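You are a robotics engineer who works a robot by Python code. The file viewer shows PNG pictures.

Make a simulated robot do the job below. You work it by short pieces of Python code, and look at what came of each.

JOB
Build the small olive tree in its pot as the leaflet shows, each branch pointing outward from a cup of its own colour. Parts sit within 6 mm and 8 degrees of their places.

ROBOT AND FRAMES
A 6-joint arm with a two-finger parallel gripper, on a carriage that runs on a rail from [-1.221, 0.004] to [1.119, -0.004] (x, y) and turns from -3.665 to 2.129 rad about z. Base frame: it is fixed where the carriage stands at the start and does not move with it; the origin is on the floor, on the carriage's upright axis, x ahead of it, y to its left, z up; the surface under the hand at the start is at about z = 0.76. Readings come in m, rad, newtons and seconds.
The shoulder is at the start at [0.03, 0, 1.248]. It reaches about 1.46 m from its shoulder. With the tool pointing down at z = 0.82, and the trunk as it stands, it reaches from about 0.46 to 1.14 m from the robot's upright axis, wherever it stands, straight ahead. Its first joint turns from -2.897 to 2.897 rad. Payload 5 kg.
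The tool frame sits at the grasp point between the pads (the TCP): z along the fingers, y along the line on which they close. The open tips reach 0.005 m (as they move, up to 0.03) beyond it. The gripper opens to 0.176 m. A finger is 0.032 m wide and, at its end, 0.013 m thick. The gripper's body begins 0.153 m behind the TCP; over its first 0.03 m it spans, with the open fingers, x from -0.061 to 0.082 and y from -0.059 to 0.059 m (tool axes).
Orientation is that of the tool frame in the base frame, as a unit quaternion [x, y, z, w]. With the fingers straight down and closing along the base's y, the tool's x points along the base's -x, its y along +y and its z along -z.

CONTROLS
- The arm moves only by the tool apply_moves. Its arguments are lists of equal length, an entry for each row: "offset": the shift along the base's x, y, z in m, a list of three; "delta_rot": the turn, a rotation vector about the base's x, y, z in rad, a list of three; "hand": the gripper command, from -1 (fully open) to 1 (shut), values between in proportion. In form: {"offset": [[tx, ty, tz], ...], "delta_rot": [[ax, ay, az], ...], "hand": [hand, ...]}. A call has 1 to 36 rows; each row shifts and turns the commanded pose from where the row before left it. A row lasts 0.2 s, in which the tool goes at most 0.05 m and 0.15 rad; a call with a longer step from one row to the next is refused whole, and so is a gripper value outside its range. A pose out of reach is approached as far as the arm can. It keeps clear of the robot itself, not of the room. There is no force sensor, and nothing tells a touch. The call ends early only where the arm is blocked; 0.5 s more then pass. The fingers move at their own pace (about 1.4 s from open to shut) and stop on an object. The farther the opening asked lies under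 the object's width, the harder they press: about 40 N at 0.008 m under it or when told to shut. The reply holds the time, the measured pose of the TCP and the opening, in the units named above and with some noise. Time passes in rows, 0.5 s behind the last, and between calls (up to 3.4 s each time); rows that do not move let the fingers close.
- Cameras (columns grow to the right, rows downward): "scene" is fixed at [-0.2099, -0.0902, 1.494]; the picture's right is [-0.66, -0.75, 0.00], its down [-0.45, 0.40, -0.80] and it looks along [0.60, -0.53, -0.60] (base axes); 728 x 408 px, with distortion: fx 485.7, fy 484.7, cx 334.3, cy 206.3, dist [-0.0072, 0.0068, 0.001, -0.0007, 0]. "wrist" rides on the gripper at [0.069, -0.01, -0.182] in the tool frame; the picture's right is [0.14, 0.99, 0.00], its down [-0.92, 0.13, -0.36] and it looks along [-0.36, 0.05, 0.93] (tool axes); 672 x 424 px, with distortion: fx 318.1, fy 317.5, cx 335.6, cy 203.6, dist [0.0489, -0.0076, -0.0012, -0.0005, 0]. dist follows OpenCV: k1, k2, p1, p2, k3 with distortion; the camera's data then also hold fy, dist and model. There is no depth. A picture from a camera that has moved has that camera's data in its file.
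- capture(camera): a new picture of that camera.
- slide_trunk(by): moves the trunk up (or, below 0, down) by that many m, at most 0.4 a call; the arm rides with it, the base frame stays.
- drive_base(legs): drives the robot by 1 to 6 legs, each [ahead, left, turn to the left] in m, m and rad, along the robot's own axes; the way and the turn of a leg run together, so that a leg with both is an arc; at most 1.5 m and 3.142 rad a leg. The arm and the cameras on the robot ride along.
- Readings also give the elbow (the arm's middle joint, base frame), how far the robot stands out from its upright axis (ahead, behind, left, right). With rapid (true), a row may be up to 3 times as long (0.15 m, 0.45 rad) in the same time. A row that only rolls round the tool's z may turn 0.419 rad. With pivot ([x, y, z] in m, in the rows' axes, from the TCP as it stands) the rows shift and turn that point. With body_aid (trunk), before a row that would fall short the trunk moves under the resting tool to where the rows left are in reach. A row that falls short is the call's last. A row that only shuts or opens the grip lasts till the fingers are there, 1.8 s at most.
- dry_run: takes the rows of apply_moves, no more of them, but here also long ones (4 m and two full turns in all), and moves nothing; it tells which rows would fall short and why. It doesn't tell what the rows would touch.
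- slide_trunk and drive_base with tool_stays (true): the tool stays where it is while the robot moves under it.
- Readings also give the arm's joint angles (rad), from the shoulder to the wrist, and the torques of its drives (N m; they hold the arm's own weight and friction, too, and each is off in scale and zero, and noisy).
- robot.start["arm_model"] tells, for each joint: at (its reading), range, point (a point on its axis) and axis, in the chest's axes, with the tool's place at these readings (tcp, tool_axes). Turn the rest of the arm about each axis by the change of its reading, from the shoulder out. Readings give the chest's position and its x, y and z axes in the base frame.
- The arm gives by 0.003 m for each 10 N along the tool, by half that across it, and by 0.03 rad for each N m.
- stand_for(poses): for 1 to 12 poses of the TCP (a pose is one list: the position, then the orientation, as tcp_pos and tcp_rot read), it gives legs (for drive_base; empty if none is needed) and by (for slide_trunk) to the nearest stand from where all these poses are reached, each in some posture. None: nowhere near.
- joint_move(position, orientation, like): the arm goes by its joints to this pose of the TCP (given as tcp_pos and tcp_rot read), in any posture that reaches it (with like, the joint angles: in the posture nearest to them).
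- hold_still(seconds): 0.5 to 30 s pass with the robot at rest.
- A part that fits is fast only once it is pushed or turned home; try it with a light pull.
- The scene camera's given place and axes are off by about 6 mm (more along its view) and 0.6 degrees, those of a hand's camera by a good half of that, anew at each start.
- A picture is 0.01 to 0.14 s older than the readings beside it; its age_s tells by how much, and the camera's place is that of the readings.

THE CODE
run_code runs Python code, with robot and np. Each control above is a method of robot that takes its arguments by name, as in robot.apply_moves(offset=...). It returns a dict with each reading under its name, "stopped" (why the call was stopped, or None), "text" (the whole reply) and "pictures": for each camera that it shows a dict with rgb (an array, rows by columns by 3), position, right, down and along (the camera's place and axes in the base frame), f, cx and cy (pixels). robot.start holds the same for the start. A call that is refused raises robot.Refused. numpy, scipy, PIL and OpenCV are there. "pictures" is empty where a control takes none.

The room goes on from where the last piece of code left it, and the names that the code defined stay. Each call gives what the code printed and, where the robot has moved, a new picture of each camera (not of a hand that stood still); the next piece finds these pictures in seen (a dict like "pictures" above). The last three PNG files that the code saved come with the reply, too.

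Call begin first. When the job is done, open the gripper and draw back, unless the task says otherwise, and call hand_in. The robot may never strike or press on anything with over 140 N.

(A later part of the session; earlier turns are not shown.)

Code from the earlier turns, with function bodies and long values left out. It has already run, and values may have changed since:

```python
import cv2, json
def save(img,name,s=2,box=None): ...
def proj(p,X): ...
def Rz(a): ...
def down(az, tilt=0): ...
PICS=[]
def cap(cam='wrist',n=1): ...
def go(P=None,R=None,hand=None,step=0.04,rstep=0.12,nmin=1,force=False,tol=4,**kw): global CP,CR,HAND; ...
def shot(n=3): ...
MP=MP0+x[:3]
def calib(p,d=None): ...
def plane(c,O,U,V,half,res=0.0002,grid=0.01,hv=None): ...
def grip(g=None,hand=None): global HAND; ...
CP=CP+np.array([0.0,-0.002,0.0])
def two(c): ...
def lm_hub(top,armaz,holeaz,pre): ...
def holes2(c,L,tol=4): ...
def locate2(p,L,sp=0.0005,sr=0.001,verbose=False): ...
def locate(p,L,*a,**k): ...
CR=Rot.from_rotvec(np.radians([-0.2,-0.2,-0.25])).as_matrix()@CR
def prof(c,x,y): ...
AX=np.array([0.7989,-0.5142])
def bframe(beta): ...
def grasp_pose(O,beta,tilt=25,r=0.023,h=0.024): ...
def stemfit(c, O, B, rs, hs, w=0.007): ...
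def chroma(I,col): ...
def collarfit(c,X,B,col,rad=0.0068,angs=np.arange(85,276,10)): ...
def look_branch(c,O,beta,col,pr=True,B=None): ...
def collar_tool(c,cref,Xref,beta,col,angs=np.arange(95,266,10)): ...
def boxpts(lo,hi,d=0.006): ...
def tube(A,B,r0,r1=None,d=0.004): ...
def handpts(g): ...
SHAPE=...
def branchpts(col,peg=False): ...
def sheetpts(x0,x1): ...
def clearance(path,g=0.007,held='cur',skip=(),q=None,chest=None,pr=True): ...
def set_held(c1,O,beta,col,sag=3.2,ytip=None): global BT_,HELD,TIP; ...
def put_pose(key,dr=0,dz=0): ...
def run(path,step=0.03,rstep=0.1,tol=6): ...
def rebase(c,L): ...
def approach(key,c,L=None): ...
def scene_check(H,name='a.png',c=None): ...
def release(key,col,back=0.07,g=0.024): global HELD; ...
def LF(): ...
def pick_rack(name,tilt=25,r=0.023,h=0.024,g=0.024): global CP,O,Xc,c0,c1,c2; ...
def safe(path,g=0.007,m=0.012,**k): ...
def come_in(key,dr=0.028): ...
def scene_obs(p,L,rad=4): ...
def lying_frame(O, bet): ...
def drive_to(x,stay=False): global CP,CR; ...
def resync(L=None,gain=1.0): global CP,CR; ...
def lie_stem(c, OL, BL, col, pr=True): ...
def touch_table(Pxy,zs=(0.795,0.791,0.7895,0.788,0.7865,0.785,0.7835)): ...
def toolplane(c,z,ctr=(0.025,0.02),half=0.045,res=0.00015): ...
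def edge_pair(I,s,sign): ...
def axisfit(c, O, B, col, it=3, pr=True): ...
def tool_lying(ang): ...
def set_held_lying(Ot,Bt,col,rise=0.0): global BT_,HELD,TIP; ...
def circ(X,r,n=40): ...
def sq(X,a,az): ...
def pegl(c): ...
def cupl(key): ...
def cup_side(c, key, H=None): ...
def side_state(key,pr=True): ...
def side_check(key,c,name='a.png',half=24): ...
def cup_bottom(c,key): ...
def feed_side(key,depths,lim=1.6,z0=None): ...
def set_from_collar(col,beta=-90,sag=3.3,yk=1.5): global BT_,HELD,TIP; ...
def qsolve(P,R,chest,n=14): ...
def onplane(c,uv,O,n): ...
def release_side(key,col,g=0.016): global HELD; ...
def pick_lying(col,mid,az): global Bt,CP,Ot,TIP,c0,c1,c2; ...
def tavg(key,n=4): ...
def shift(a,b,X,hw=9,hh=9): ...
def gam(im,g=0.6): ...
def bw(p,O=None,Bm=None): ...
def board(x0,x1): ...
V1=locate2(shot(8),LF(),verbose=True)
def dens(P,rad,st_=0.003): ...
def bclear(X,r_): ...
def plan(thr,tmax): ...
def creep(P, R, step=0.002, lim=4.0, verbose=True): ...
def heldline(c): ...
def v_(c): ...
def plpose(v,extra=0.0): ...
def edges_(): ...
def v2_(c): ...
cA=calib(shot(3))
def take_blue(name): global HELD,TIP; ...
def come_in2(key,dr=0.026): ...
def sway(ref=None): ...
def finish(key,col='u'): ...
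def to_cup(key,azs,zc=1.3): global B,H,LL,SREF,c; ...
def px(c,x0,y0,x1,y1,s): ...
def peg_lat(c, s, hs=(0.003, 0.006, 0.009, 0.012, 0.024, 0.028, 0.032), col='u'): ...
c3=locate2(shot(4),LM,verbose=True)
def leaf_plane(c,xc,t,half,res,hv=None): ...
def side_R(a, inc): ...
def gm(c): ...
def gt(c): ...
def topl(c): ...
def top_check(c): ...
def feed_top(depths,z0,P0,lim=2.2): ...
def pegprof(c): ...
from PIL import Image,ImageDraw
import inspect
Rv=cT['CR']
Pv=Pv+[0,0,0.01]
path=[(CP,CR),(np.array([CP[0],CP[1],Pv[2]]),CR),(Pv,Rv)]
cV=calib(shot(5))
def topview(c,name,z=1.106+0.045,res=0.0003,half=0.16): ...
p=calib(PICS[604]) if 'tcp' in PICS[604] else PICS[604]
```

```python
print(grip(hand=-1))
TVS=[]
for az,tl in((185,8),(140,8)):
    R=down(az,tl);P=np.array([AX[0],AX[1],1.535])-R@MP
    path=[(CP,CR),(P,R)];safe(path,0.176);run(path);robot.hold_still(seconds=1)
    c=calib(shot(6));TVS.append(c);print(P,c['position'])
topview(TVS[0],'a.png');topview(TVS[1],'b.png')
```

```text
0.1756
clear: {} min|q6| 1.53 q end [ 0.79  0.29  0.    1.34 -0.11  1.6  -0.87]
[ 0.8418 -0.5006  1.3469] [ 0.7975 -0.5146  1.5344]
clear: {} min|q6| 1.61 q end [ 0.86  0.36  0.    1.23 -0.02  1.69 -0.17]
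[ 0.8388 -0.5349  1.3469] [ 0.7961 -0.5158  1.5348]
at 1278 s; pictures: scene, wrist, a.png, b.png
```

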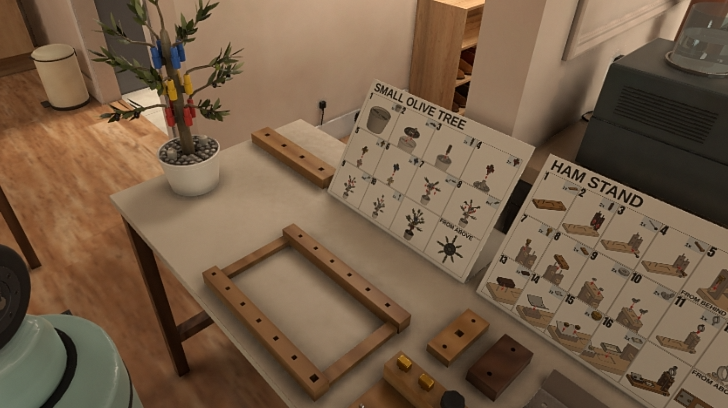

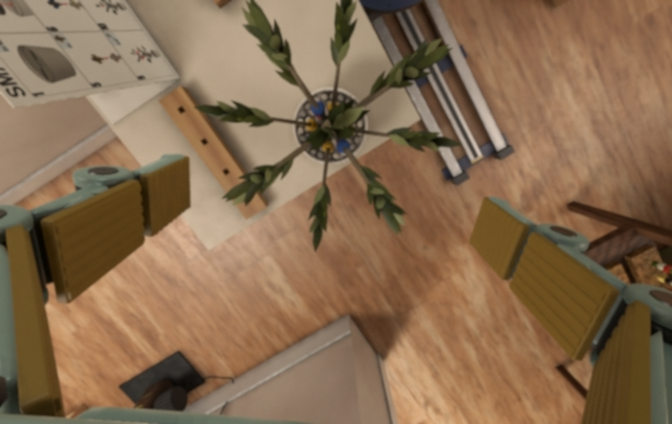

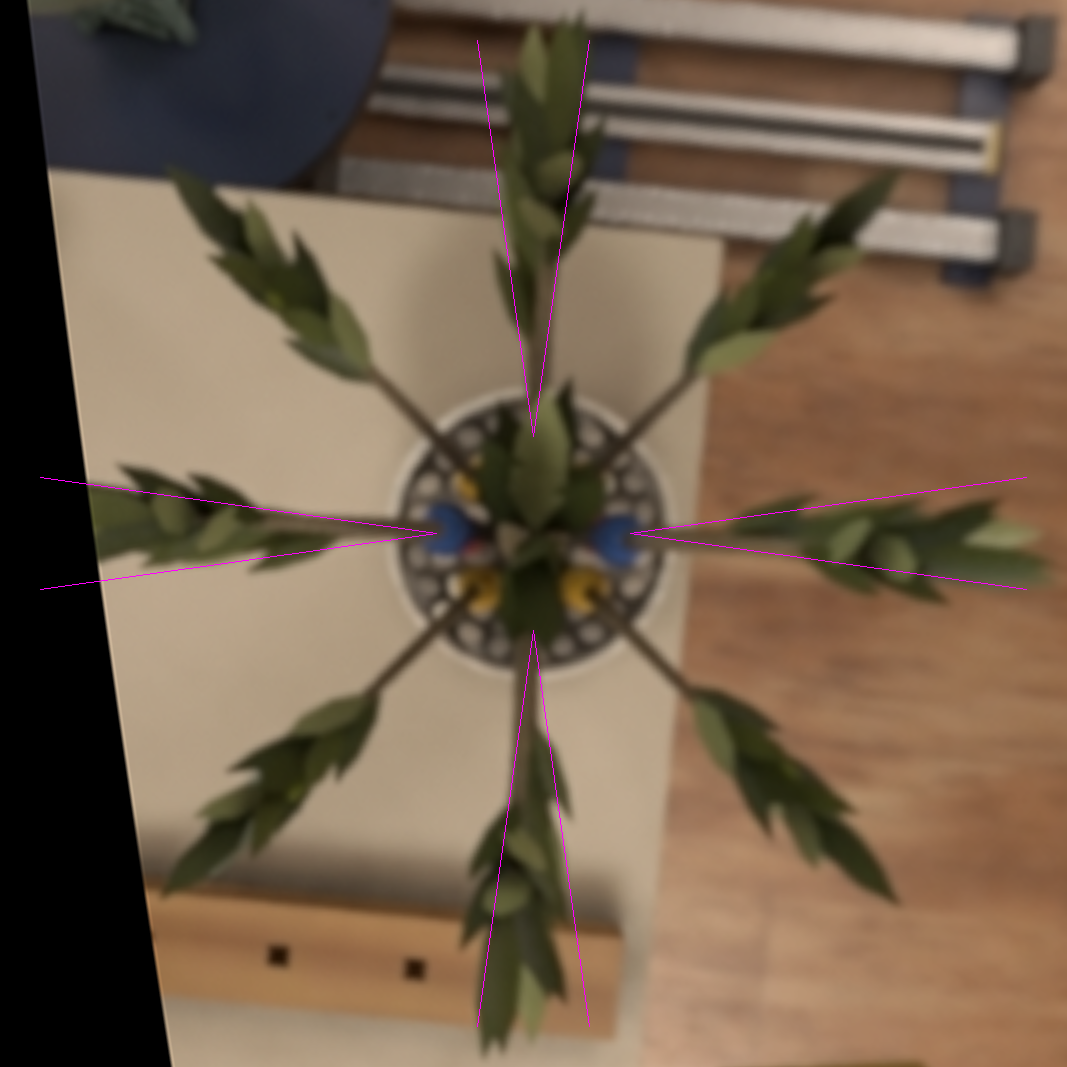

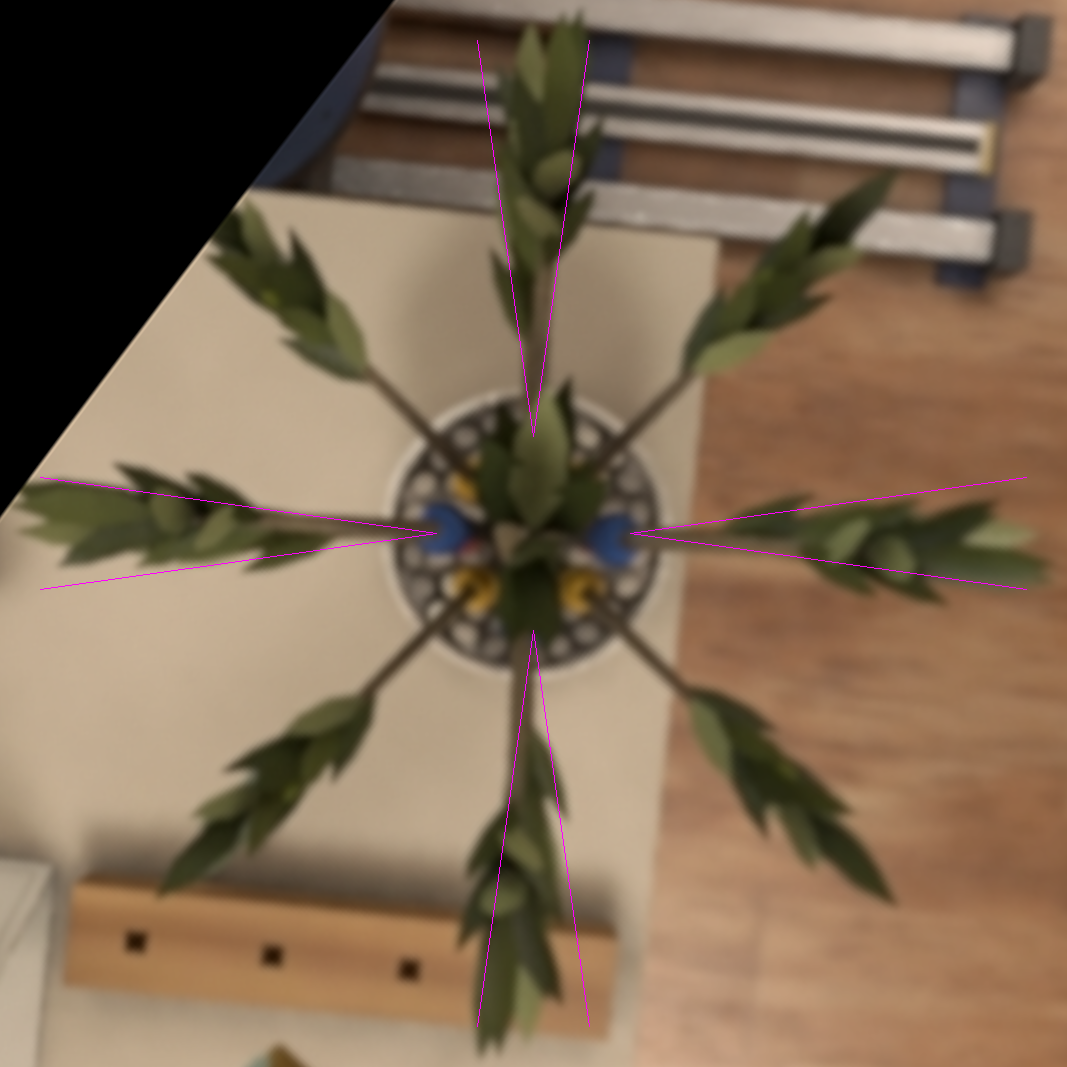

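```python
ids=[i for i,p in enumerate(PICS) if p['cam']=='scene' and i>=700]
print(ids)
sNow=cap('scene',6)
def track(a,b,box):
    x0,y0,x1,y1=box
    A=cv2.cvtColor(a['rgb'],cv2.COLOR_RGB2GRAY).astype(np.float32);B=cv2.cvtColor(b['rgb'],cv2.COLOR_RGB2GRAY).astype(np.float32)
    T=cv2.resize(A[y0:y1,x0:x1],None,fx=8,fy=8,interpolation=cv2.INTER_CUBIC);m=6
    S_=cv2.resize(B[max(y0-m,0):y1+m,x0-m:x1+m],None,fx=8,fy=8,interpolation=cv2.INTER_CUBIC)
    r=cv2.matchTemplate(S_,T,cv2.TM_CCOEFF_NORMED);_,v,_,l=cv2.minMaxLoc(r)
    return round(l[0]/8-m,2),round(l[1]/8-(y0-max(y0-m,0)),2),round(v,2)
tiles=[]
for i in ids+[sNow['id']]:
    im=cv2.resize(PICS[i]['rgb'][0:140,85:255],None,fx=2,fy=2,interpolation=cv2.INTER_CUBIC).copy()
    cv2.putText(im,str(i),(4,16),0,0.6,(255,255,0),1);tiles.append(im)
while len(tiles)%5: tiles.append(np.zeros_like(tiles[0]))
Image.fromarray(np.vstack([np.hstack(tiles[i:i+5]) for i in range(0,len(tiles),5)])).save('a.png')
save(sNow['rgb'],'b.png',5,(85,0,255,200))
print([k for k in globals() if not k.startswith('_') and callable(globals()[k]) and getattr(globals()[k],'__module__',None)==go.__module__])
```

```text
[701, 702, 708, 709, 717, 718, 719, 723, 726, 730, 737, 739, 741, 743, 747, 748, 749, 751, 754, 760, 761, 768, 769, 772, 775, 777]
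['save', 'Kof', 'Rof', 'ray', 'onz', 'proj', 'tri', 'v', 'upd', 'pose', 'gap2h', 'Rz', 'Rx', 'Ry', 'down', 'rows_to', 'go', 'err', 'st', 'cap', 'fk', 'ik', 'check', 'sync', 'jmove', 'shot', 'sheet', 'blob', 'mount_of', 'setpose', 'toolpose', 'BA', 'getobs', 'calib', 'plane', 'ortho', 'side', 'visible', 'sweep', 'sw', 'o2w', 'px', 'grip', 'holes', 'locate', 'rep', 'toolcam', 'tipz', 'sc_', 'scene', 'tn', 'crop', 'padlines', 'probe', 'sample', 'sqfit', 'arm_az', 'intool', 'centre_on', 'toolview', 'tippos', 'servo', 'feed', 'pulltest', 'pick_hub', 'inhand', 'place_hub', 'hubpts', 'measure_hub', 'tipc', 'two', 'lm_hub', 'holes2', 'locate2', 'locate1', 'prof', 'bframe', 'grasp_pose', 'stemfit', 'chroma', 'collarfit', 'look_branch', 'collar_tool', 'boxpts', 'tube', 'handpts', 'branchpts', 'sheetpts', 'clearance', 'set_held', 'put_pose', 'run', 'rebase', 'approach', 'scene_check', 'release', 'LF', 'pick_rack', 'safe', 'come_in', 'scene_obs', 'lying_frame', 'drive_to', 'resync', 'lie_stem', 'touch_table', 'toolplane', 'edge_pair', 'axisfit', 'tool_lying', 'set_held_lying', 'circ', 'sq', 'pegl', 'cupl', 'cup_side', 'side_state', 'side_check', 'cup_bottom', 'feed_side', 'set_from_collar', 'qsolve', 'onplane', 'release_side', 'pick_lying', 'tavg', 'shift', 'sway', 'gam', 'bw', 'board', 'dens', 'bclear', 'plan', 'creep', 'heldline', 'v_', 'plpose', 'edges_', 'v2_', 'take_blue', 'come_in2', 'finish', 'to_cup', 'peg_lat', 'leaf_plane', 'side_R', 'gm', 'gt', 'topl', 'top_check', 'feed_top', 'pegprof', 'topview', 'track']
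at 1278 s; pictures: a.png, b.png
```

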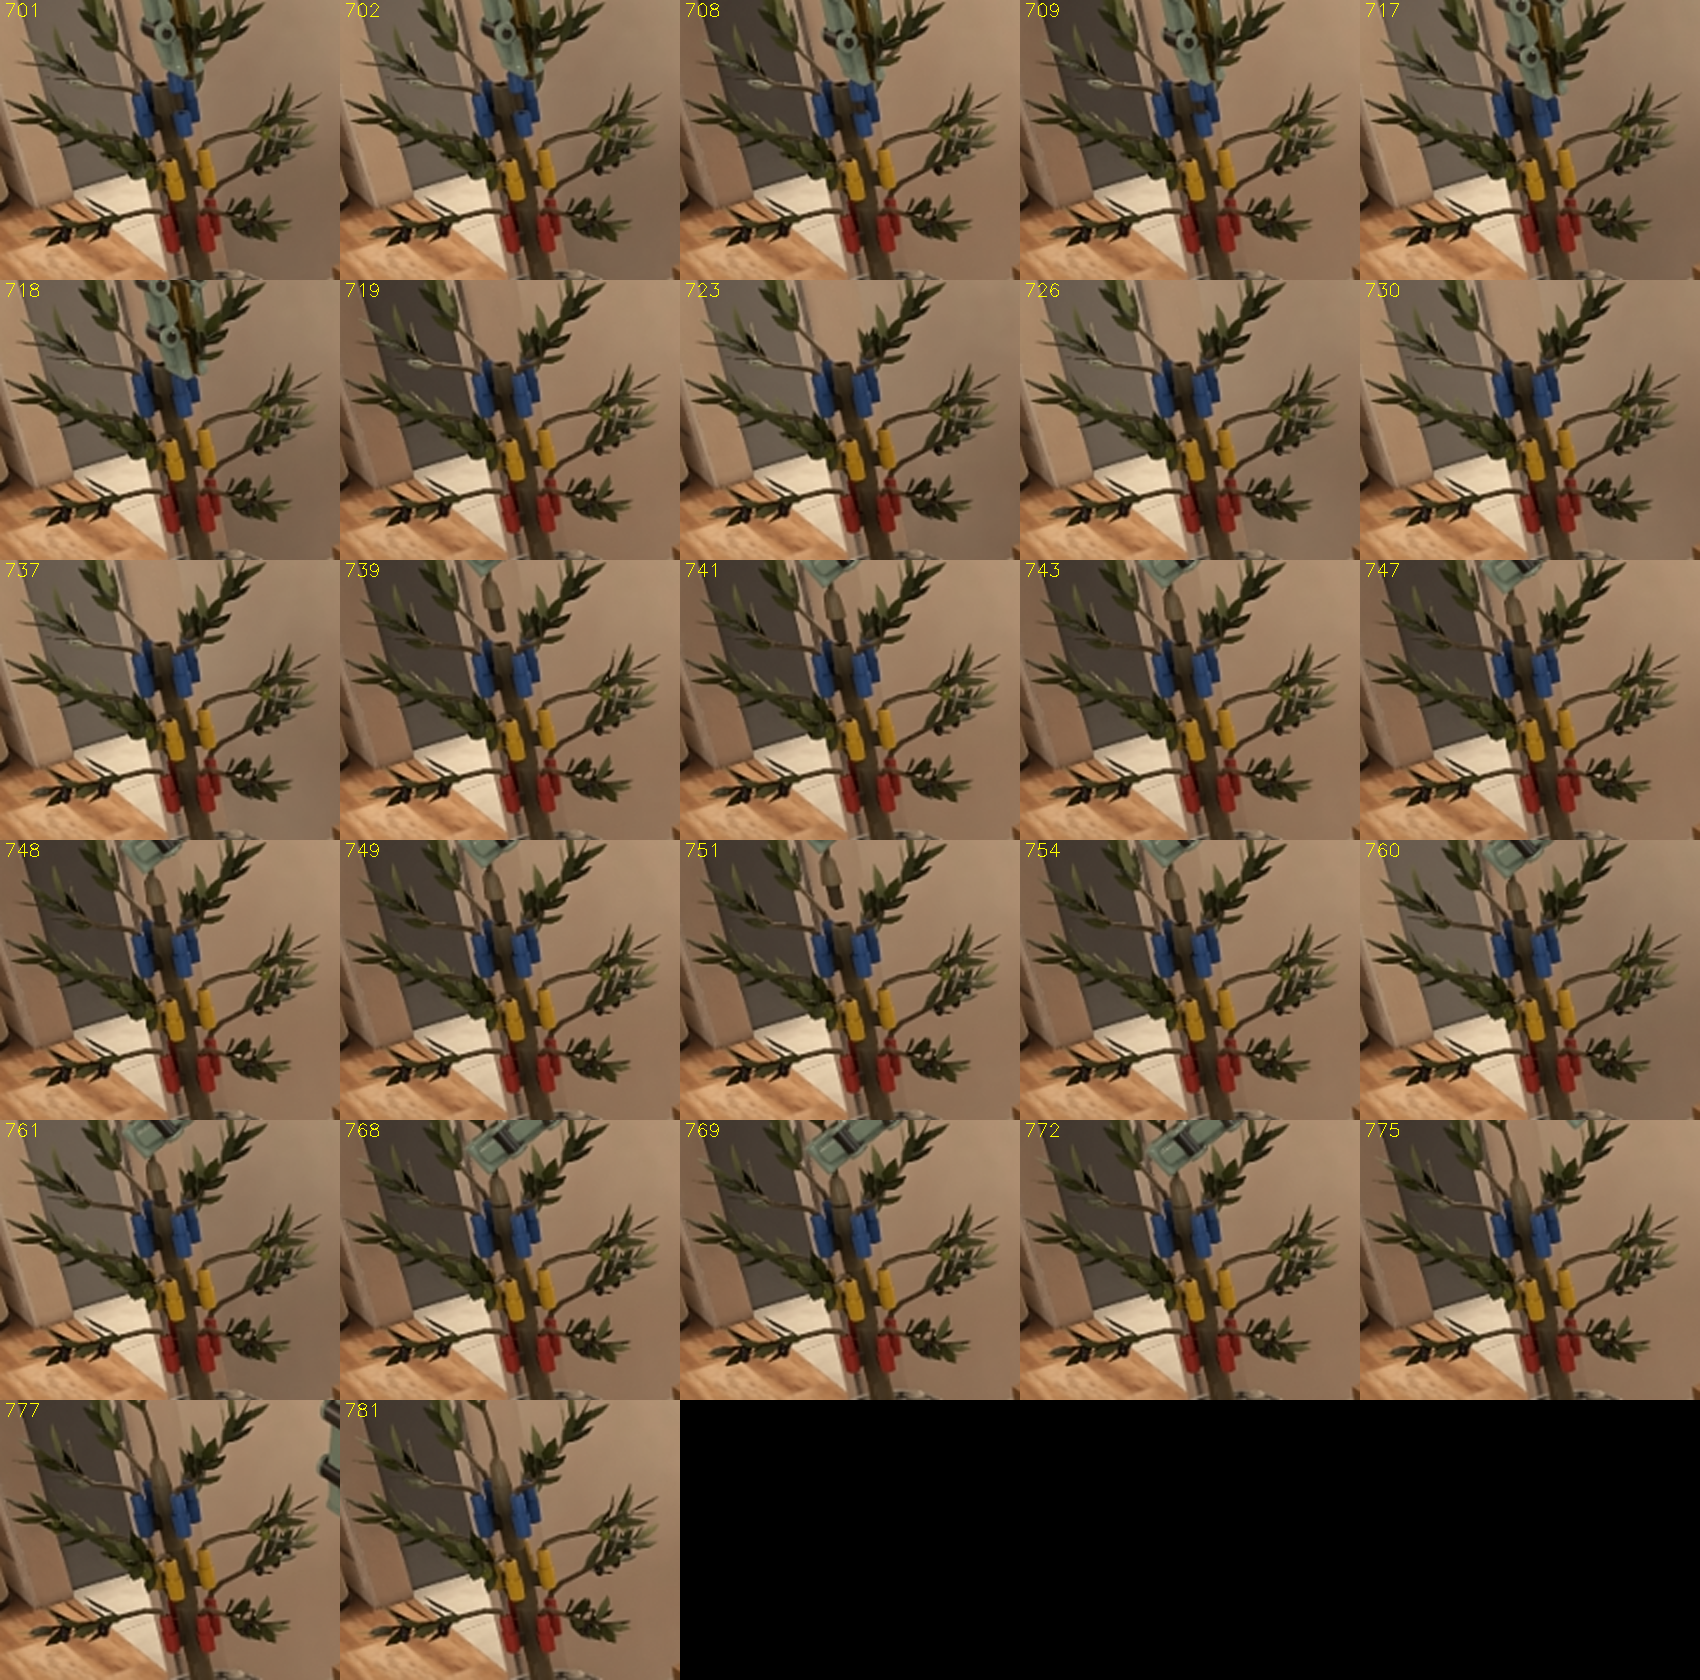

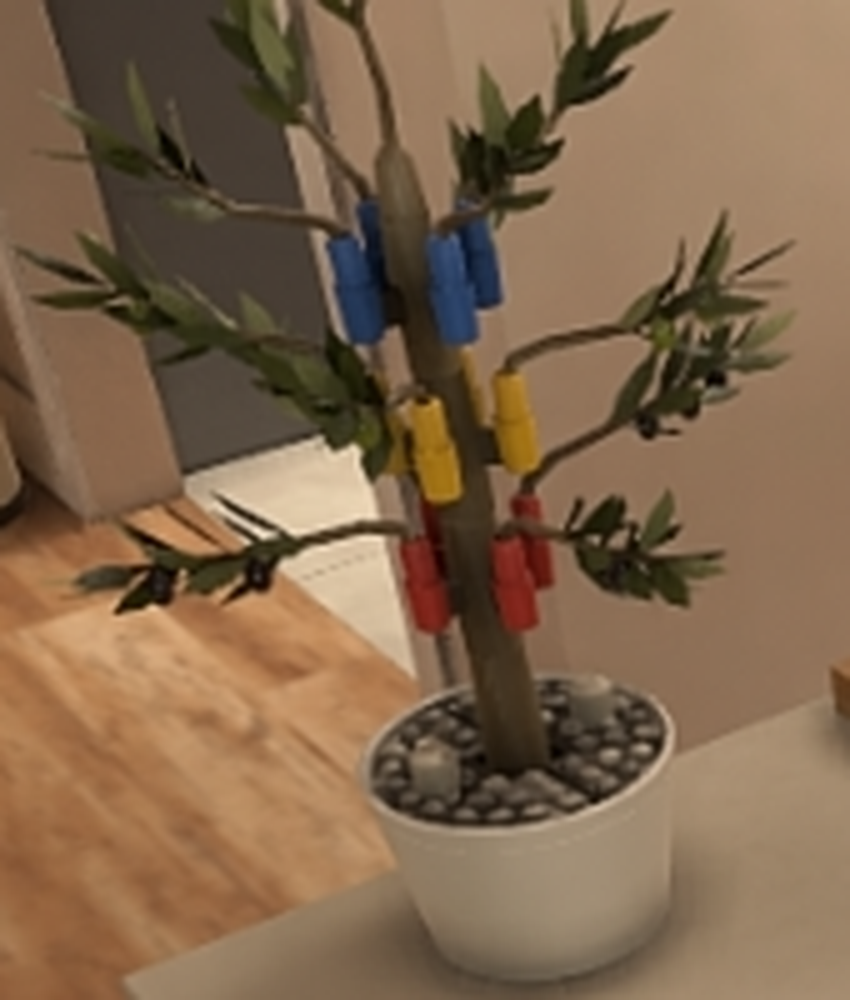

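```python
BX={'u2leaf':(174,12,200,38),'u1leaf':(100,12,126,38),'u0leaf':(127,7,146,26),'y2leaf':(208,42,243,64),'r2leaf':(198,96,230,122),'pot':(160,160,215,195)}
for i in ids[4:]+[781]:
    print(i,{k:track(PICS[719],PICS[i],b) for k,b in BX.items()})
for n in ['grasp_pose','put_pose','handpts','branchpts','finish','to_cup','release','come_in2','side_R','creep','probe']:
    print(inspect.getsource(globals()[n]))
```

```text
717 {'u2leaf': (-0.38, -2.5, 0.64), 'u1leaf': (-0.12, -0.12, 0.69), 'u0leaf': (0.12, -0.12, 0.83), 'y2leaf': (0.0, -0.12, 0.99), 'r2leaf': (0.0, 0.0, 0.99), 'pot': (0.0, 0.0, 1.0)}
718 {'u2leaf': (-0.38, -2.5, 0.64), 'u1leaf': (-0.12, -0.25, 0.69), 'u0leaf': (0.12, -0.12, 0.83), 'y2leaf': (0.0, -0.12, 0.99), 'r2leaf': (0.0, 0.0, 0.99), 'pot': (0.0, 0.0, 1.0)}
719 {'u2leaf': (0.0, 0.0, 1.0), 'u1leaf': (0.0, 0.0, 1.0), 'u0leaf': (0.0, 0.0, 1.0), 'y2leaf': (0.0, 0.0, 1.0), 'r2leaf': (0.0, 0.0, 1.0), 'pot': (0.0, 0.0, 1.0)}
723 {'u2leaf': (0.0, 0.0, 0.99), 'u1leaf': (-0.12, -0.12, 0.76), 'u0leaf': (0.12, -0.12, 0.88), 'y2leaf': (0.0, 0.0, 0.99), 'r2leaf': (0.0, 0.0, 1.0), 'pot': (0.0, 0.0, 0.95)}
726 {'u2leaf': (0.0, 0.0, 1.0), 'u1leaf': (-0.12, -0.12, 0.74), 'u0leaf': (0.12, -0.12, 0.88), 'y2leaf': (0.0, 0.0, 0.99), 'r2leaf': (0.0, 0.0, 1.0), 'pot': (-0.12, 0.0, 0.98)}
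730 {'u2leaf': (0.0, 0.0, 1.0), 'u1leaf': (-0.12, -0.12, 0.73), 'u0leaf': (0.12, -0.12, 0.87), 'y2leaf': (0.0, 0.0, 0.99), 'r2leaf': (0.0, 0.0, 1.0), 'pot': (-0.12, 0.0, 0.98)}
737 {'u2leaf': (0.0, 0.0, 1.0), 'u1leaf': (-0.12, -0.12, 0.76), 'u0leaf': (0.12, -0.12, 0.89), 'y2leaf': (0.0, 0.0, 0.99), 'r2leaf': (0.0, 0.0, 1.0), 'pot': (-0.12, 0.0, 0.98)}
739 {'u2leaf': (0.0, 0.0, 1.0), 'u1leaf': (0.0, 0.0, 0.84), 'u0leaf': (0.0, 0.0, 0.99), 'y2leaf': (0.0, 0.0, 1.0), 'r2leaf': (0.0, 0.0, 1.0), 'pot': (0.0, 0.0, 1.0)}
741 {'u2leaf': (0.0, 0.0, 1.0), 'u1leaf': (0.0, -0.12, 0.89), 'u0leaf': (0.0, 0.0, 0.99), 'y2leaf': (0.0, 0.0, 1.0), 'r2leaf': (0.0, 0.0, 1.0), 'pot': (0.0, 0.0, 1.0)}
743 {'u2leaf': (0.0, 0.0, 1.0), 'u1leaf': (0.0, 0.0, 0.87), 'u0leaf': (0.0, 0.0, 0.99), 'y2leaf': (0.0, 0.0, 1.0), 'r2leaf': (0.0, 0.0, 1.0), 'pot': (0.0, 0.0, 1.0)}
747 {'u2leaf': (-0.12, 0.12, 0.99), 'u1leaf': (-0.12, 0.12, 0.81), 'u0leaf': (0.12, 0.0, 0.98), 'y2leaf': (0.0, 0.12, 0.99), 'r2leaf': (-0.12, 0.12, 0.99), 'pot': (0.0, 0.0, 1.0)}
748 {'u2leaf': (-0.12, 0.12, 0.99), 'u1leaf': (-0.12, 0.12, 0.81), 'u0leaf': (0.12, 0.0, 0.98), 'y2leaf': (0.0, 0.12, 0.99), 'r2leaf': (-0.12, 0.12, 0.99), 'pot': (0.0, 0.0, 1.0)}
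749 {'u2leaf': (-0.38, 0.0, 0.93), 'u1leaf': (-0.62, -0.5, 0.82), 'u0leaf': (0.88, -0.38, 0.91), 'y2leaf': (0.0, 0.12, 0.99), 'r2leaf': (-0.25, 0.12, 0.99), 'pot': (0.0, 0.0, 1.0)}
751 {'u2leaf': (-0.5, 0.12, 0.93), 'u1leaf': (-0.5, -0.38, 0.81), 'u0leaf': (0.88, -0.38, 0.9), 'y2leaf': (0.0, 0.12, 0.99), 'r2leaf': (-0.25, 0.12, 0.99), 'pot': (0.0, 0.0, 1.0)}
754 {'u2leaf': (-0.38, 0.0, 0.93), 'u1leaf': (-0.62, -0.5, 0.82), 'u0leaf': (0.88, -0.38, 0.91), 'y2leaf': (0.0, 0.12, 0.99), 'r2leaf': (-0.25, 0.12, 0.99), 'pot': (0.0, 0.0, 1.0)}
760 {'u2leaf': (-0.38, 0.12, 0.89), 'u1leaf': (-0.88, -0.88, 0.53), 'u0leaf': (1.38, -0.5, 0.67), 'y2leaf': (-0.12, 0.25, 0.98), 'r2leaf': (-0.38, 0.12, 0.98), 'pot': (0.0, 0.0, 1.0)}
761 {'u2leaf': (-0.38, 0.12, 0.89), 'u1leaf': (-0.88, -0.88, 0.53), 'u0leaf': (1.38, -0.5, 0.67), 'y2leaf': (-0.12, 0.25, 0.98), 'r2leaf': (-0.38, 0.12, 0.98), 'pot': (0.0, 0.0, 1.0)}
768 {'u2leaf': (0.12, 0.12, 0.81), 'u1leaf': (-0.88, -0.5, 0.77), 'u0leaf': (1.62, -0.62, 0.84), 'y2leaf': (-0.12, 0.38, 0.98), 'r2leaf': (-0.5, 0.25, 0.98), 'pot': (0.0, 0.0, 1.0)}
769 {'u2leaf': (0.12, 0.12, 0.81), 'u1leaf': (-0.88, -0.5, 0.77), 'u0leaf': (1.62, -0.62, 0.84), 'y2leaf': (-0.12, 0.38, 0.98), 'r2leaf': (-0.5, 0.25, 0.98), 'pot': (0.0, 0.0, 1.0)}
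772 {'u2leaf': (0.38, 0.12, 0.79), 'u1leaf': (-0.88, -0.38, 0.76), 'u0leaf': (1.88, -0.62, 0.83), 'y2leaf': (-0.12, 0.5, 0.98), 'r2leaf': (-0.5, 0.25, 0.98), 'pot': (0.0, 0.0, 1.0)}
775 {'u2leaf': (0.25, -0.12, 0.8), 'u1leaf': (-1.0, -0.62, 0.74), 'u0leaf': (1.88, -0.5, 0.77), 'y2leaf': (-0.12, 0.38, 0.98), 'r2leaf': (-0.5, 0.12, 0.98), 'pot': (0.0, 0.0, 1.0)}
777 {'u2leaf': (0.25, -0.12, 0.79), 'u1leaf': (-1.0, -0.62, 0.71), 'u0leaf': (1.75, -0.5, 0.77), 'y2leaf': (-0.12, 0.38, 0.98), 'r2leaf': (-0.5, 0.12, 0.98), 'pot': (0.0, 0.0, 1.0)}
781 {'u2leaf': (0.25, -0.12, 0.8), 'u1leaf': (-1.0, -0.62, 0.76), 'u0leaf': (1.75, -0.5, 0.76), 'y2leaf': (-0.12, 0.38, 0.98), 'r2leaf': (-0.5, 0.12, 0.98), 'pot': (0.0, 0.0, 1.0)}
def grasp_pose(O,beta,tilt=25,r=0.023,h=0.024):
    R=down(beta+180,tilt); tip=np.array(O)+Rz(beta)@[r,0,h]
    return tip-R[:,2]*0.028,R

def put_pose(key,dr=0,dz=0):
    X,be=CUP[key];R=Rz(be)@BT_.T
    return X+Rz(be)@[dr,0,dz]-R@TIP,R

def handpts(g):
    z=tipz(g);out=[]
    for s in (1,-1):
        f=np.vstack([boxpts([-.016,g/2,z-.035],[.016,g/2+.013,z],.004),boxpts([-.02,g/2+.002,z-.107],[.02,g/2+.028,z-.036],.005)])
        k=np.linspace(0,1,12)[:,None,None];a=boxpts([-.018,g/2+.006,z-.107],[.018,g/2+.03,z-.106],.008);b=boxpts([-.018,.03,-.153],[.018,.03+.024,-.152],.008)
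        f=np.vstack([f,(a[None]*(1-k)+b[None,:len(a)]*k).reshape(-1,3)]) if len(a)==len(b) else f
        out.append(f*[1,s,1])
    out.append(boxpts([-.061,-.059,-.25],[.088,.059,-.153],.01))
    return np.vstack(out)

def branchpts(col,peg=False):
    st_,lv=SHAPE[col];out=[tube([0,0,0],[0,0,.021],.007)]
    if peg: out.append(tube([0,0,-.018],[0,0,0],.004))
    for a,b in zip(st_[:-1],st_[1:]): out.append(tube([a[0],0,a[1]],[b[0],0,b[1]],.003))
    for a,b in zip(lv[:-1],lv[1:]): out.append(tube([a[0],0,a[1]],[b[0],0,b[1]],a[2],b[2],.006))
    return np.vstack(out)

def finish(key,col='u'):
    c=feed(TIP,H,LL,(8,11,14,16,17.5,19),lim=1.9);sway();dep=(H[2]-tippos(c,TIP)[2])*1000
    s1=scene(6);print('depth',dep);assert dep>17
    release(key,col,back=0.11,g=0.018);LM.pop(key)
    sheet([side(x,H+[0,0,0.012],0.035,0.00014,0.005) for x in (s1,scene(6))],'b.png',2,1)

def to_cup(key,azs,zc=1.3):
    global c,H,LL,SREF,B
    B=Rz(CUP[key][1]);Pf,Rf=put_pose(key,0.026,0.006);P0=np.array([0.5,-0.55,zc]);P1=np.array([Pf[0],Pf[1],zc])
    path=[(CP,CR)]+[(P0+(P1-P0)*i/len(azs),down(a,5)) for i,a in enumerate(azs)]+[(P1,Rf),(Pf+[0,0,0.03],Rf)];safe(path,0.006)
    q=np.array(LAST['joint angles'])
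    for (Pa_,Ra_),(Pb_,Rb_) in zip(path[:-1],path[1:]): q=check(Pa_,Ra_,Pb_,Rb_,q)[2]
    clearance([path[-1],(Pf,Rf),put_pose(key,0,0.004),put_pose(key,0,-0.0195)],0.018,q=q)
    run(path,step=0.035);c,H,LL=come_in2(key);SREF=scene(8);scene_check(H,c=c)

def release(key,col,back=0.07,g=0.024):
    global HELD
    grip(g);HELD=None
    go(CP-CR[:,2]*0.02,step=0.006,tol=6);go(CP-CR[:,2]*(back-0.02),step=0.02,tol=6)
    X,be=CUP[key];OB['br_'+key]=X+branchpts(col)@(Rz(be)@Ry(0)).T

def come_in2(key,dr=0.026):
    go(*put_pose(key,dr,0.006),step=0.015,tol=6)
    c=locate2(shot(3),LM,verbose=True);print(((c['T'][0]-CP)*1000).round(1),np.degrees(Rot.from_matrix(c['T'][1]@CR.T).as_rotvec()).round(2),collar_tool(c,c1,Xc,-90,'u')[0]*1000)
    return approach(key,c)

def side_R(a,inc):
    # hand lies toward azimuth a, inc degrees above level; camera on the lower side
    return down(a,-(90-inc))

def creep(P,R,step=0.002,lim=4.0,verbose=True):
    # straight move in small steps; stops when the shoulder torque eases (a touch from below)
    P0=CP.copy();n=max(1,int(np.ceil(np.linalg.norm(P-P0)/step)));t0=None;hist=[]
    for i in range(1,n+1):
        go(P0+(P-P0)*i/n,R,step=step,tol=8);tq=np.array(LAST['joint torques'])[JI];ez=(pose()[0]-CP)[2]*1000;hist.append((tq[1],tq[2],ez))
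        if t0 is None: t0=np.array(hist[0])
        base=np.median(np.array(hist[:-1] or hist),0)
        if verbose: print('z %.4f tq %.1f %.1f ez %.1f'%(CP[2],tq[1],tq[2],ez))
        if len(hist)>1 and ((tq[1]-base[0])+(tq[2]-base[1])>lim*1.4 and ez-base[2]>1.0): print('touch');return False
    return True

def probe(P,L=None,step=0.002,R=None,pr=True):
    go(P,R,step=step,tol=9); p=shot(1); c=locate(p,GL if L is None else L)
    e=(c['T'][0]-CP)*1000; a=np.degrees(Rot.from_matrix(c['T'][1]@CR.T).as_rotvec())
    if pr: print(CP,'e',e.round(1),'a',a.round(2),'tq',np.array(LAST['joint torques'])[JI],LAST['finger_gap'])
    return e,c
at 1278 s; pictures: none, as the robot has not moved
```

```python
R=down(185.5,-45);P=np.array([0.56,-0.54,1.30])
path=[(CP,CR),(CP+[0,0,0.04],CR),(np.array([0.58,-0.54,1.39]),down(185.5,-10)),(P,R)]
safe(path,0.176);run(path);robot.hold_still(seconds=1)
cS=calib(shot(5));print(cS['position'])
im=cS['rgb'].copy();im=cv2.resize(im,None,fx=2,fy=2,interpolation=cv2.INTER_CUBIC)
for z in np.arange(1.13,1.34,0.02):
    u=proj(cS,np.array([AX[0],AX[1],z]));u=np.array(u).ravel()*2+0.5
    cv2.drawMarker(im,(int(u[0]),int(u[1])),(0,255,255),cv2.MARKER_CROSS,7,1);cv2.putText(im,'%.2f'%z,(int(u[0])+90,int(u[1])),0,0.45,(0,255,255),1)
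Image.fromarray(im).save('a.png')
print(SHAPE['u'])
```

```text
clear: {} min|q6| 1.40 q end [ 1.69  0.12  0.    1.89  0.78  1.41 -2.02]
[ 0.3825 -0.5682  1.3767]
([(0, 0.021), (0.015, 0.034), (0.05, 0.048)], [(0.05, 0.049, 0.004), (0.072, 0.066, 0.028), (0.095, 0.082, 0.03), (0.115, 0.098, 0.008)])
at 1284 s; pictures: scene, wrist, a.png
```

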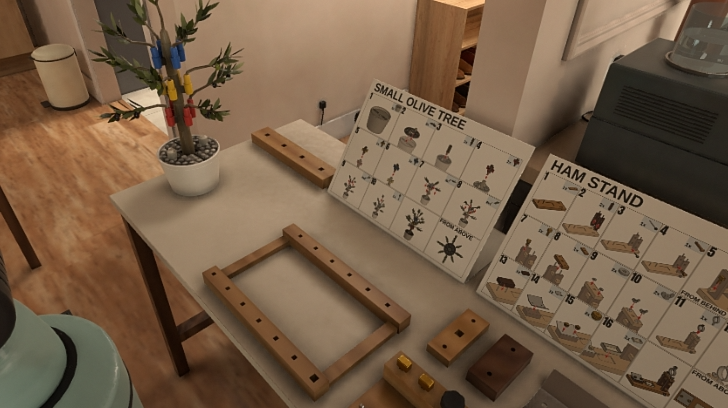

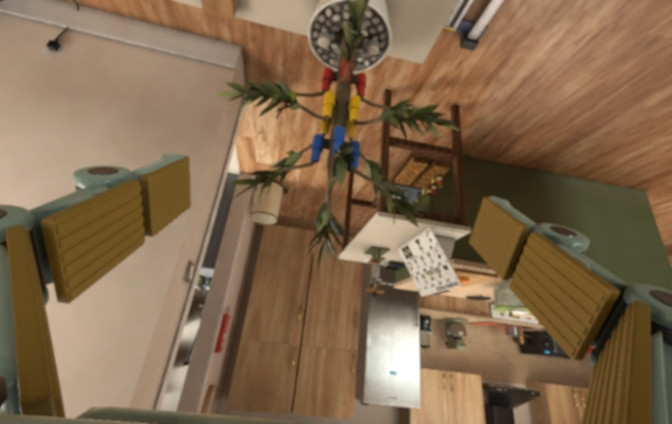

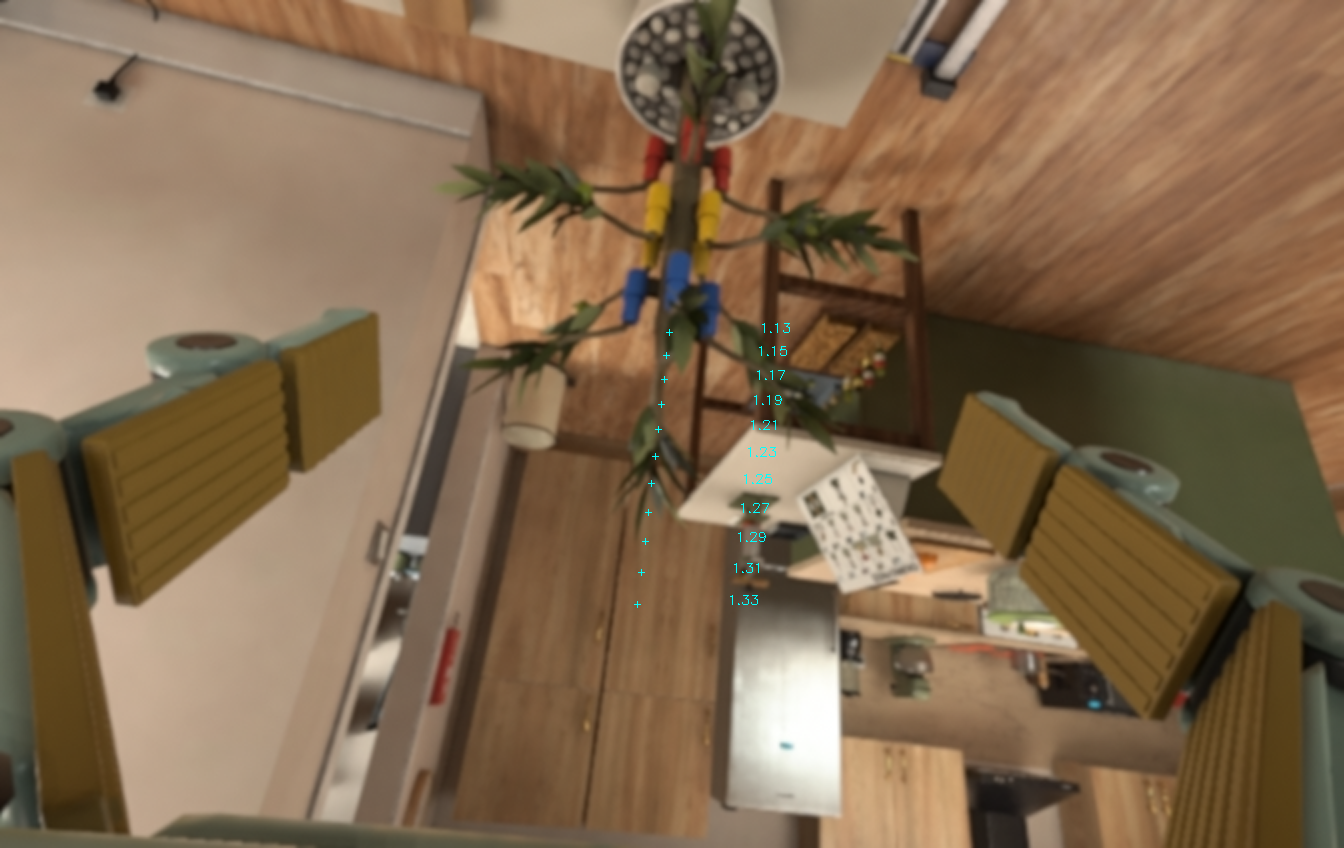

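```python
print(grip(0.02))
def upose(be,up=0,lat=0):
    O=np.array([AX[0],AX[1],1.106])+Rz(be)@[0.029,lat,0]
    P,R=grasp_pose(O,be,6,0.026,0.028)
    return P-R[:,2]*up,R
BE=2.6
Pa,Ra=upose(BE,0.20);Pb,Rb=upose(BE,0.07)
path=[(CP,CR),(np.array([0.58,-0.54,1.37]),down(184,0)),(np.array([Pa[0],Pa[1],1.37]),Ra),(Pb,Rb)]
b=clearance(path,0.02);b2=clearance([(Pb,Rb),upose(BE)],0.02,q=[0.8,0.3,0,1.5,0,1.3,-0.9])
print(Pa,Pb,upose(BE)[0])
```

```text
0.0198
clear: {'hand-br_top': (18, [0.864, -0.511, 1.231]), 'hand-br_u0': (9, [0.864, -0.511, 1.231])} min|q6| 1.36 q end [ 0.79  0.33  0.    1.52 -0.08  1.36 -0.81]
clear: {'hand-br_u0': (2, [0.857, -0.512, 1.162]), 'hand-br_top': (18, [0.857, -0.512, 1.162]), 'hand-tree': (29, [0.857, -0.512, 1.162]), 'hand-br_u3': (32, [0.857, -0.512, 1.162]), 'hand-br_y3': (38, [0.857, -0.512, 1.162]), 'hand-br_u1': (35, [0.857, -0.512, 1.162])} min|q6| 1.22 q end [ 0.8   0.35  0.    1.64 -0.08  1.22 -0.81]
[ 0.8777 -0.5106  1.3608] [ 0.8641 -0.5112  1.2315] [ 0.8568 -0.5116  1.1618]
at 1286 s; pictures: scene, wrist
```

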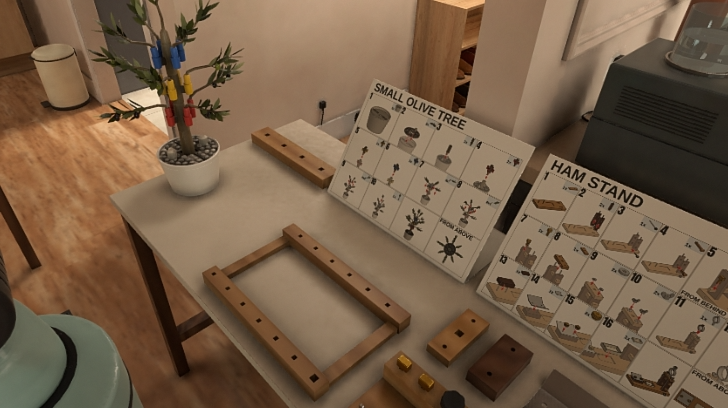

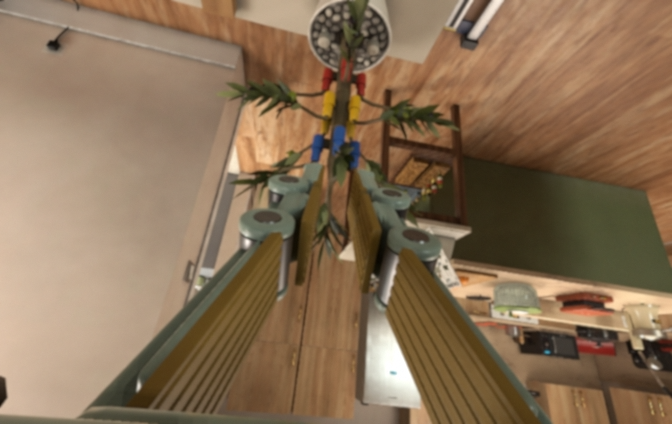

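```python
run(path,step=0.025);robot.hold_still(seconds=0.5)
O0=np.array([AX[0],AX[1],1.106])+Rz(BE)@[0.029,0,0]
c=calib(shot(4));mid,yaw,X=look_branch(c,O0,BE,'u')
save(c['rgb'],'a.png',2)
s_=cap('scene',6);print({k:track(PICS[719],s_,b) for k,b in BX.items()})
```

```text
stem [-1.01 -0.7   4.2  -4.71 -4.78] yaw 0.0 collar [-2.82 -1.48 21.  ] rad 7.32 e 0.33 in tool: stem y 1.17 collar [ 25.4    0.6  105.93]
{'u2leaf': (0.25, -0.12, 0.8), 'u1leaf': (-1.0, -0.62, 0.75), 'u0leaf': (1.75, -0.5, 0.75), 'y2leaf': (-0.12, 0.38, 0.98), 'r2leaf': (-0.5, 0.12, 0.98), 'pot': (0.0, 0.0, 1.0)}
at 1293 s; pictures: scene, wrist, a.png
```

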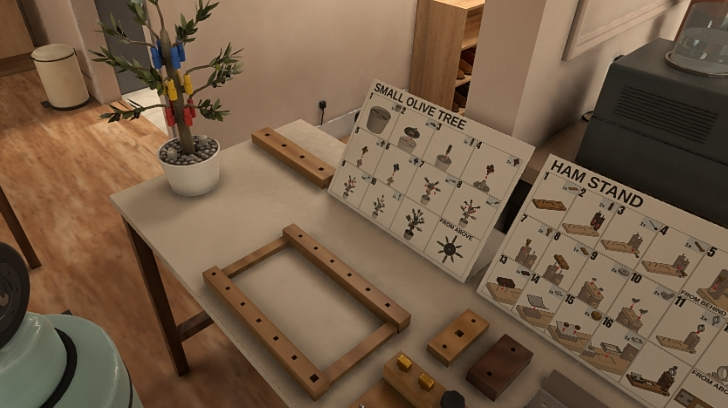

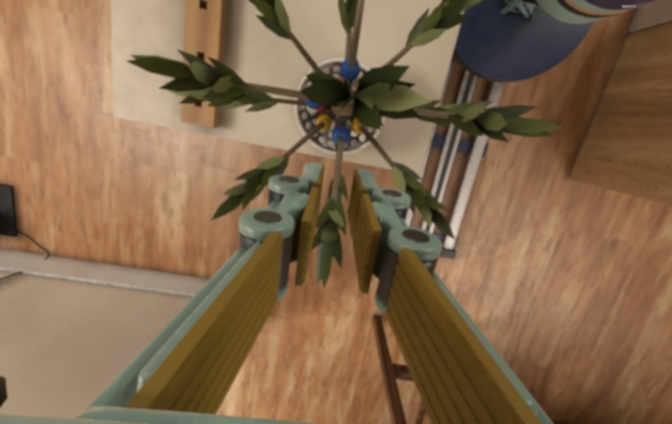

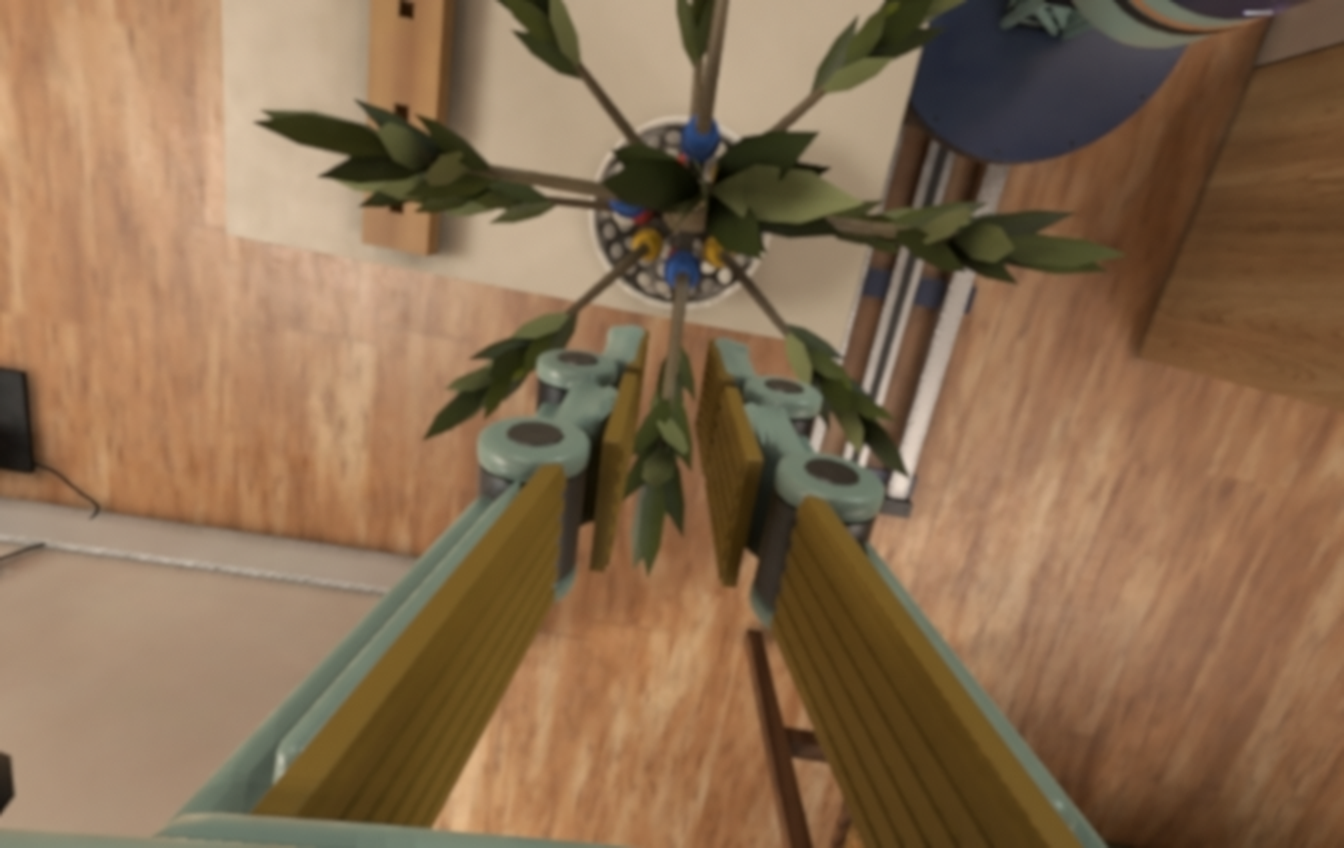

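```python
go(*upose(BE,0.03),step=0.012);go(*upose(BE,0.0),step=0.008);robot.hold_still(seconds=0.5)
c=calib(shot(5));mid,yaw,X=look_branch(c,O0,BE,'u')
s_=cap('scene',6);print({k:track(PICS[719],s_,b) for k,b in BX.items()})
save(c['rgb'],'a.png',4,(240,60,440,300));save(s_['rgb'],'b.png',5,(85,0,255,140))
```

```text
stem [-0.11 -0.87 -1.61  1.48 -0.89] yaw 0.0 collar [-4.   -0.85 21.  ] rad 7.17 e 0.31 in tool: stem y -0.31 collar [26.05 -0.37 37.21]
{'u2leaf': (0.38, -0.12, 0.8), 'u1leaf': (-1.0, -0.62, 0.75), 'u0leaf': (-1.88, 6.0, 0.44), 'y2leaf': (-0.12, 0.38, 0.98), 'r2leaf': (-0.5, 0.12, 0.98), 'pot': (0.0, 0.0, 1.0)}
at 1296 s; pictures: scene, wrist, a.png, b.png
```

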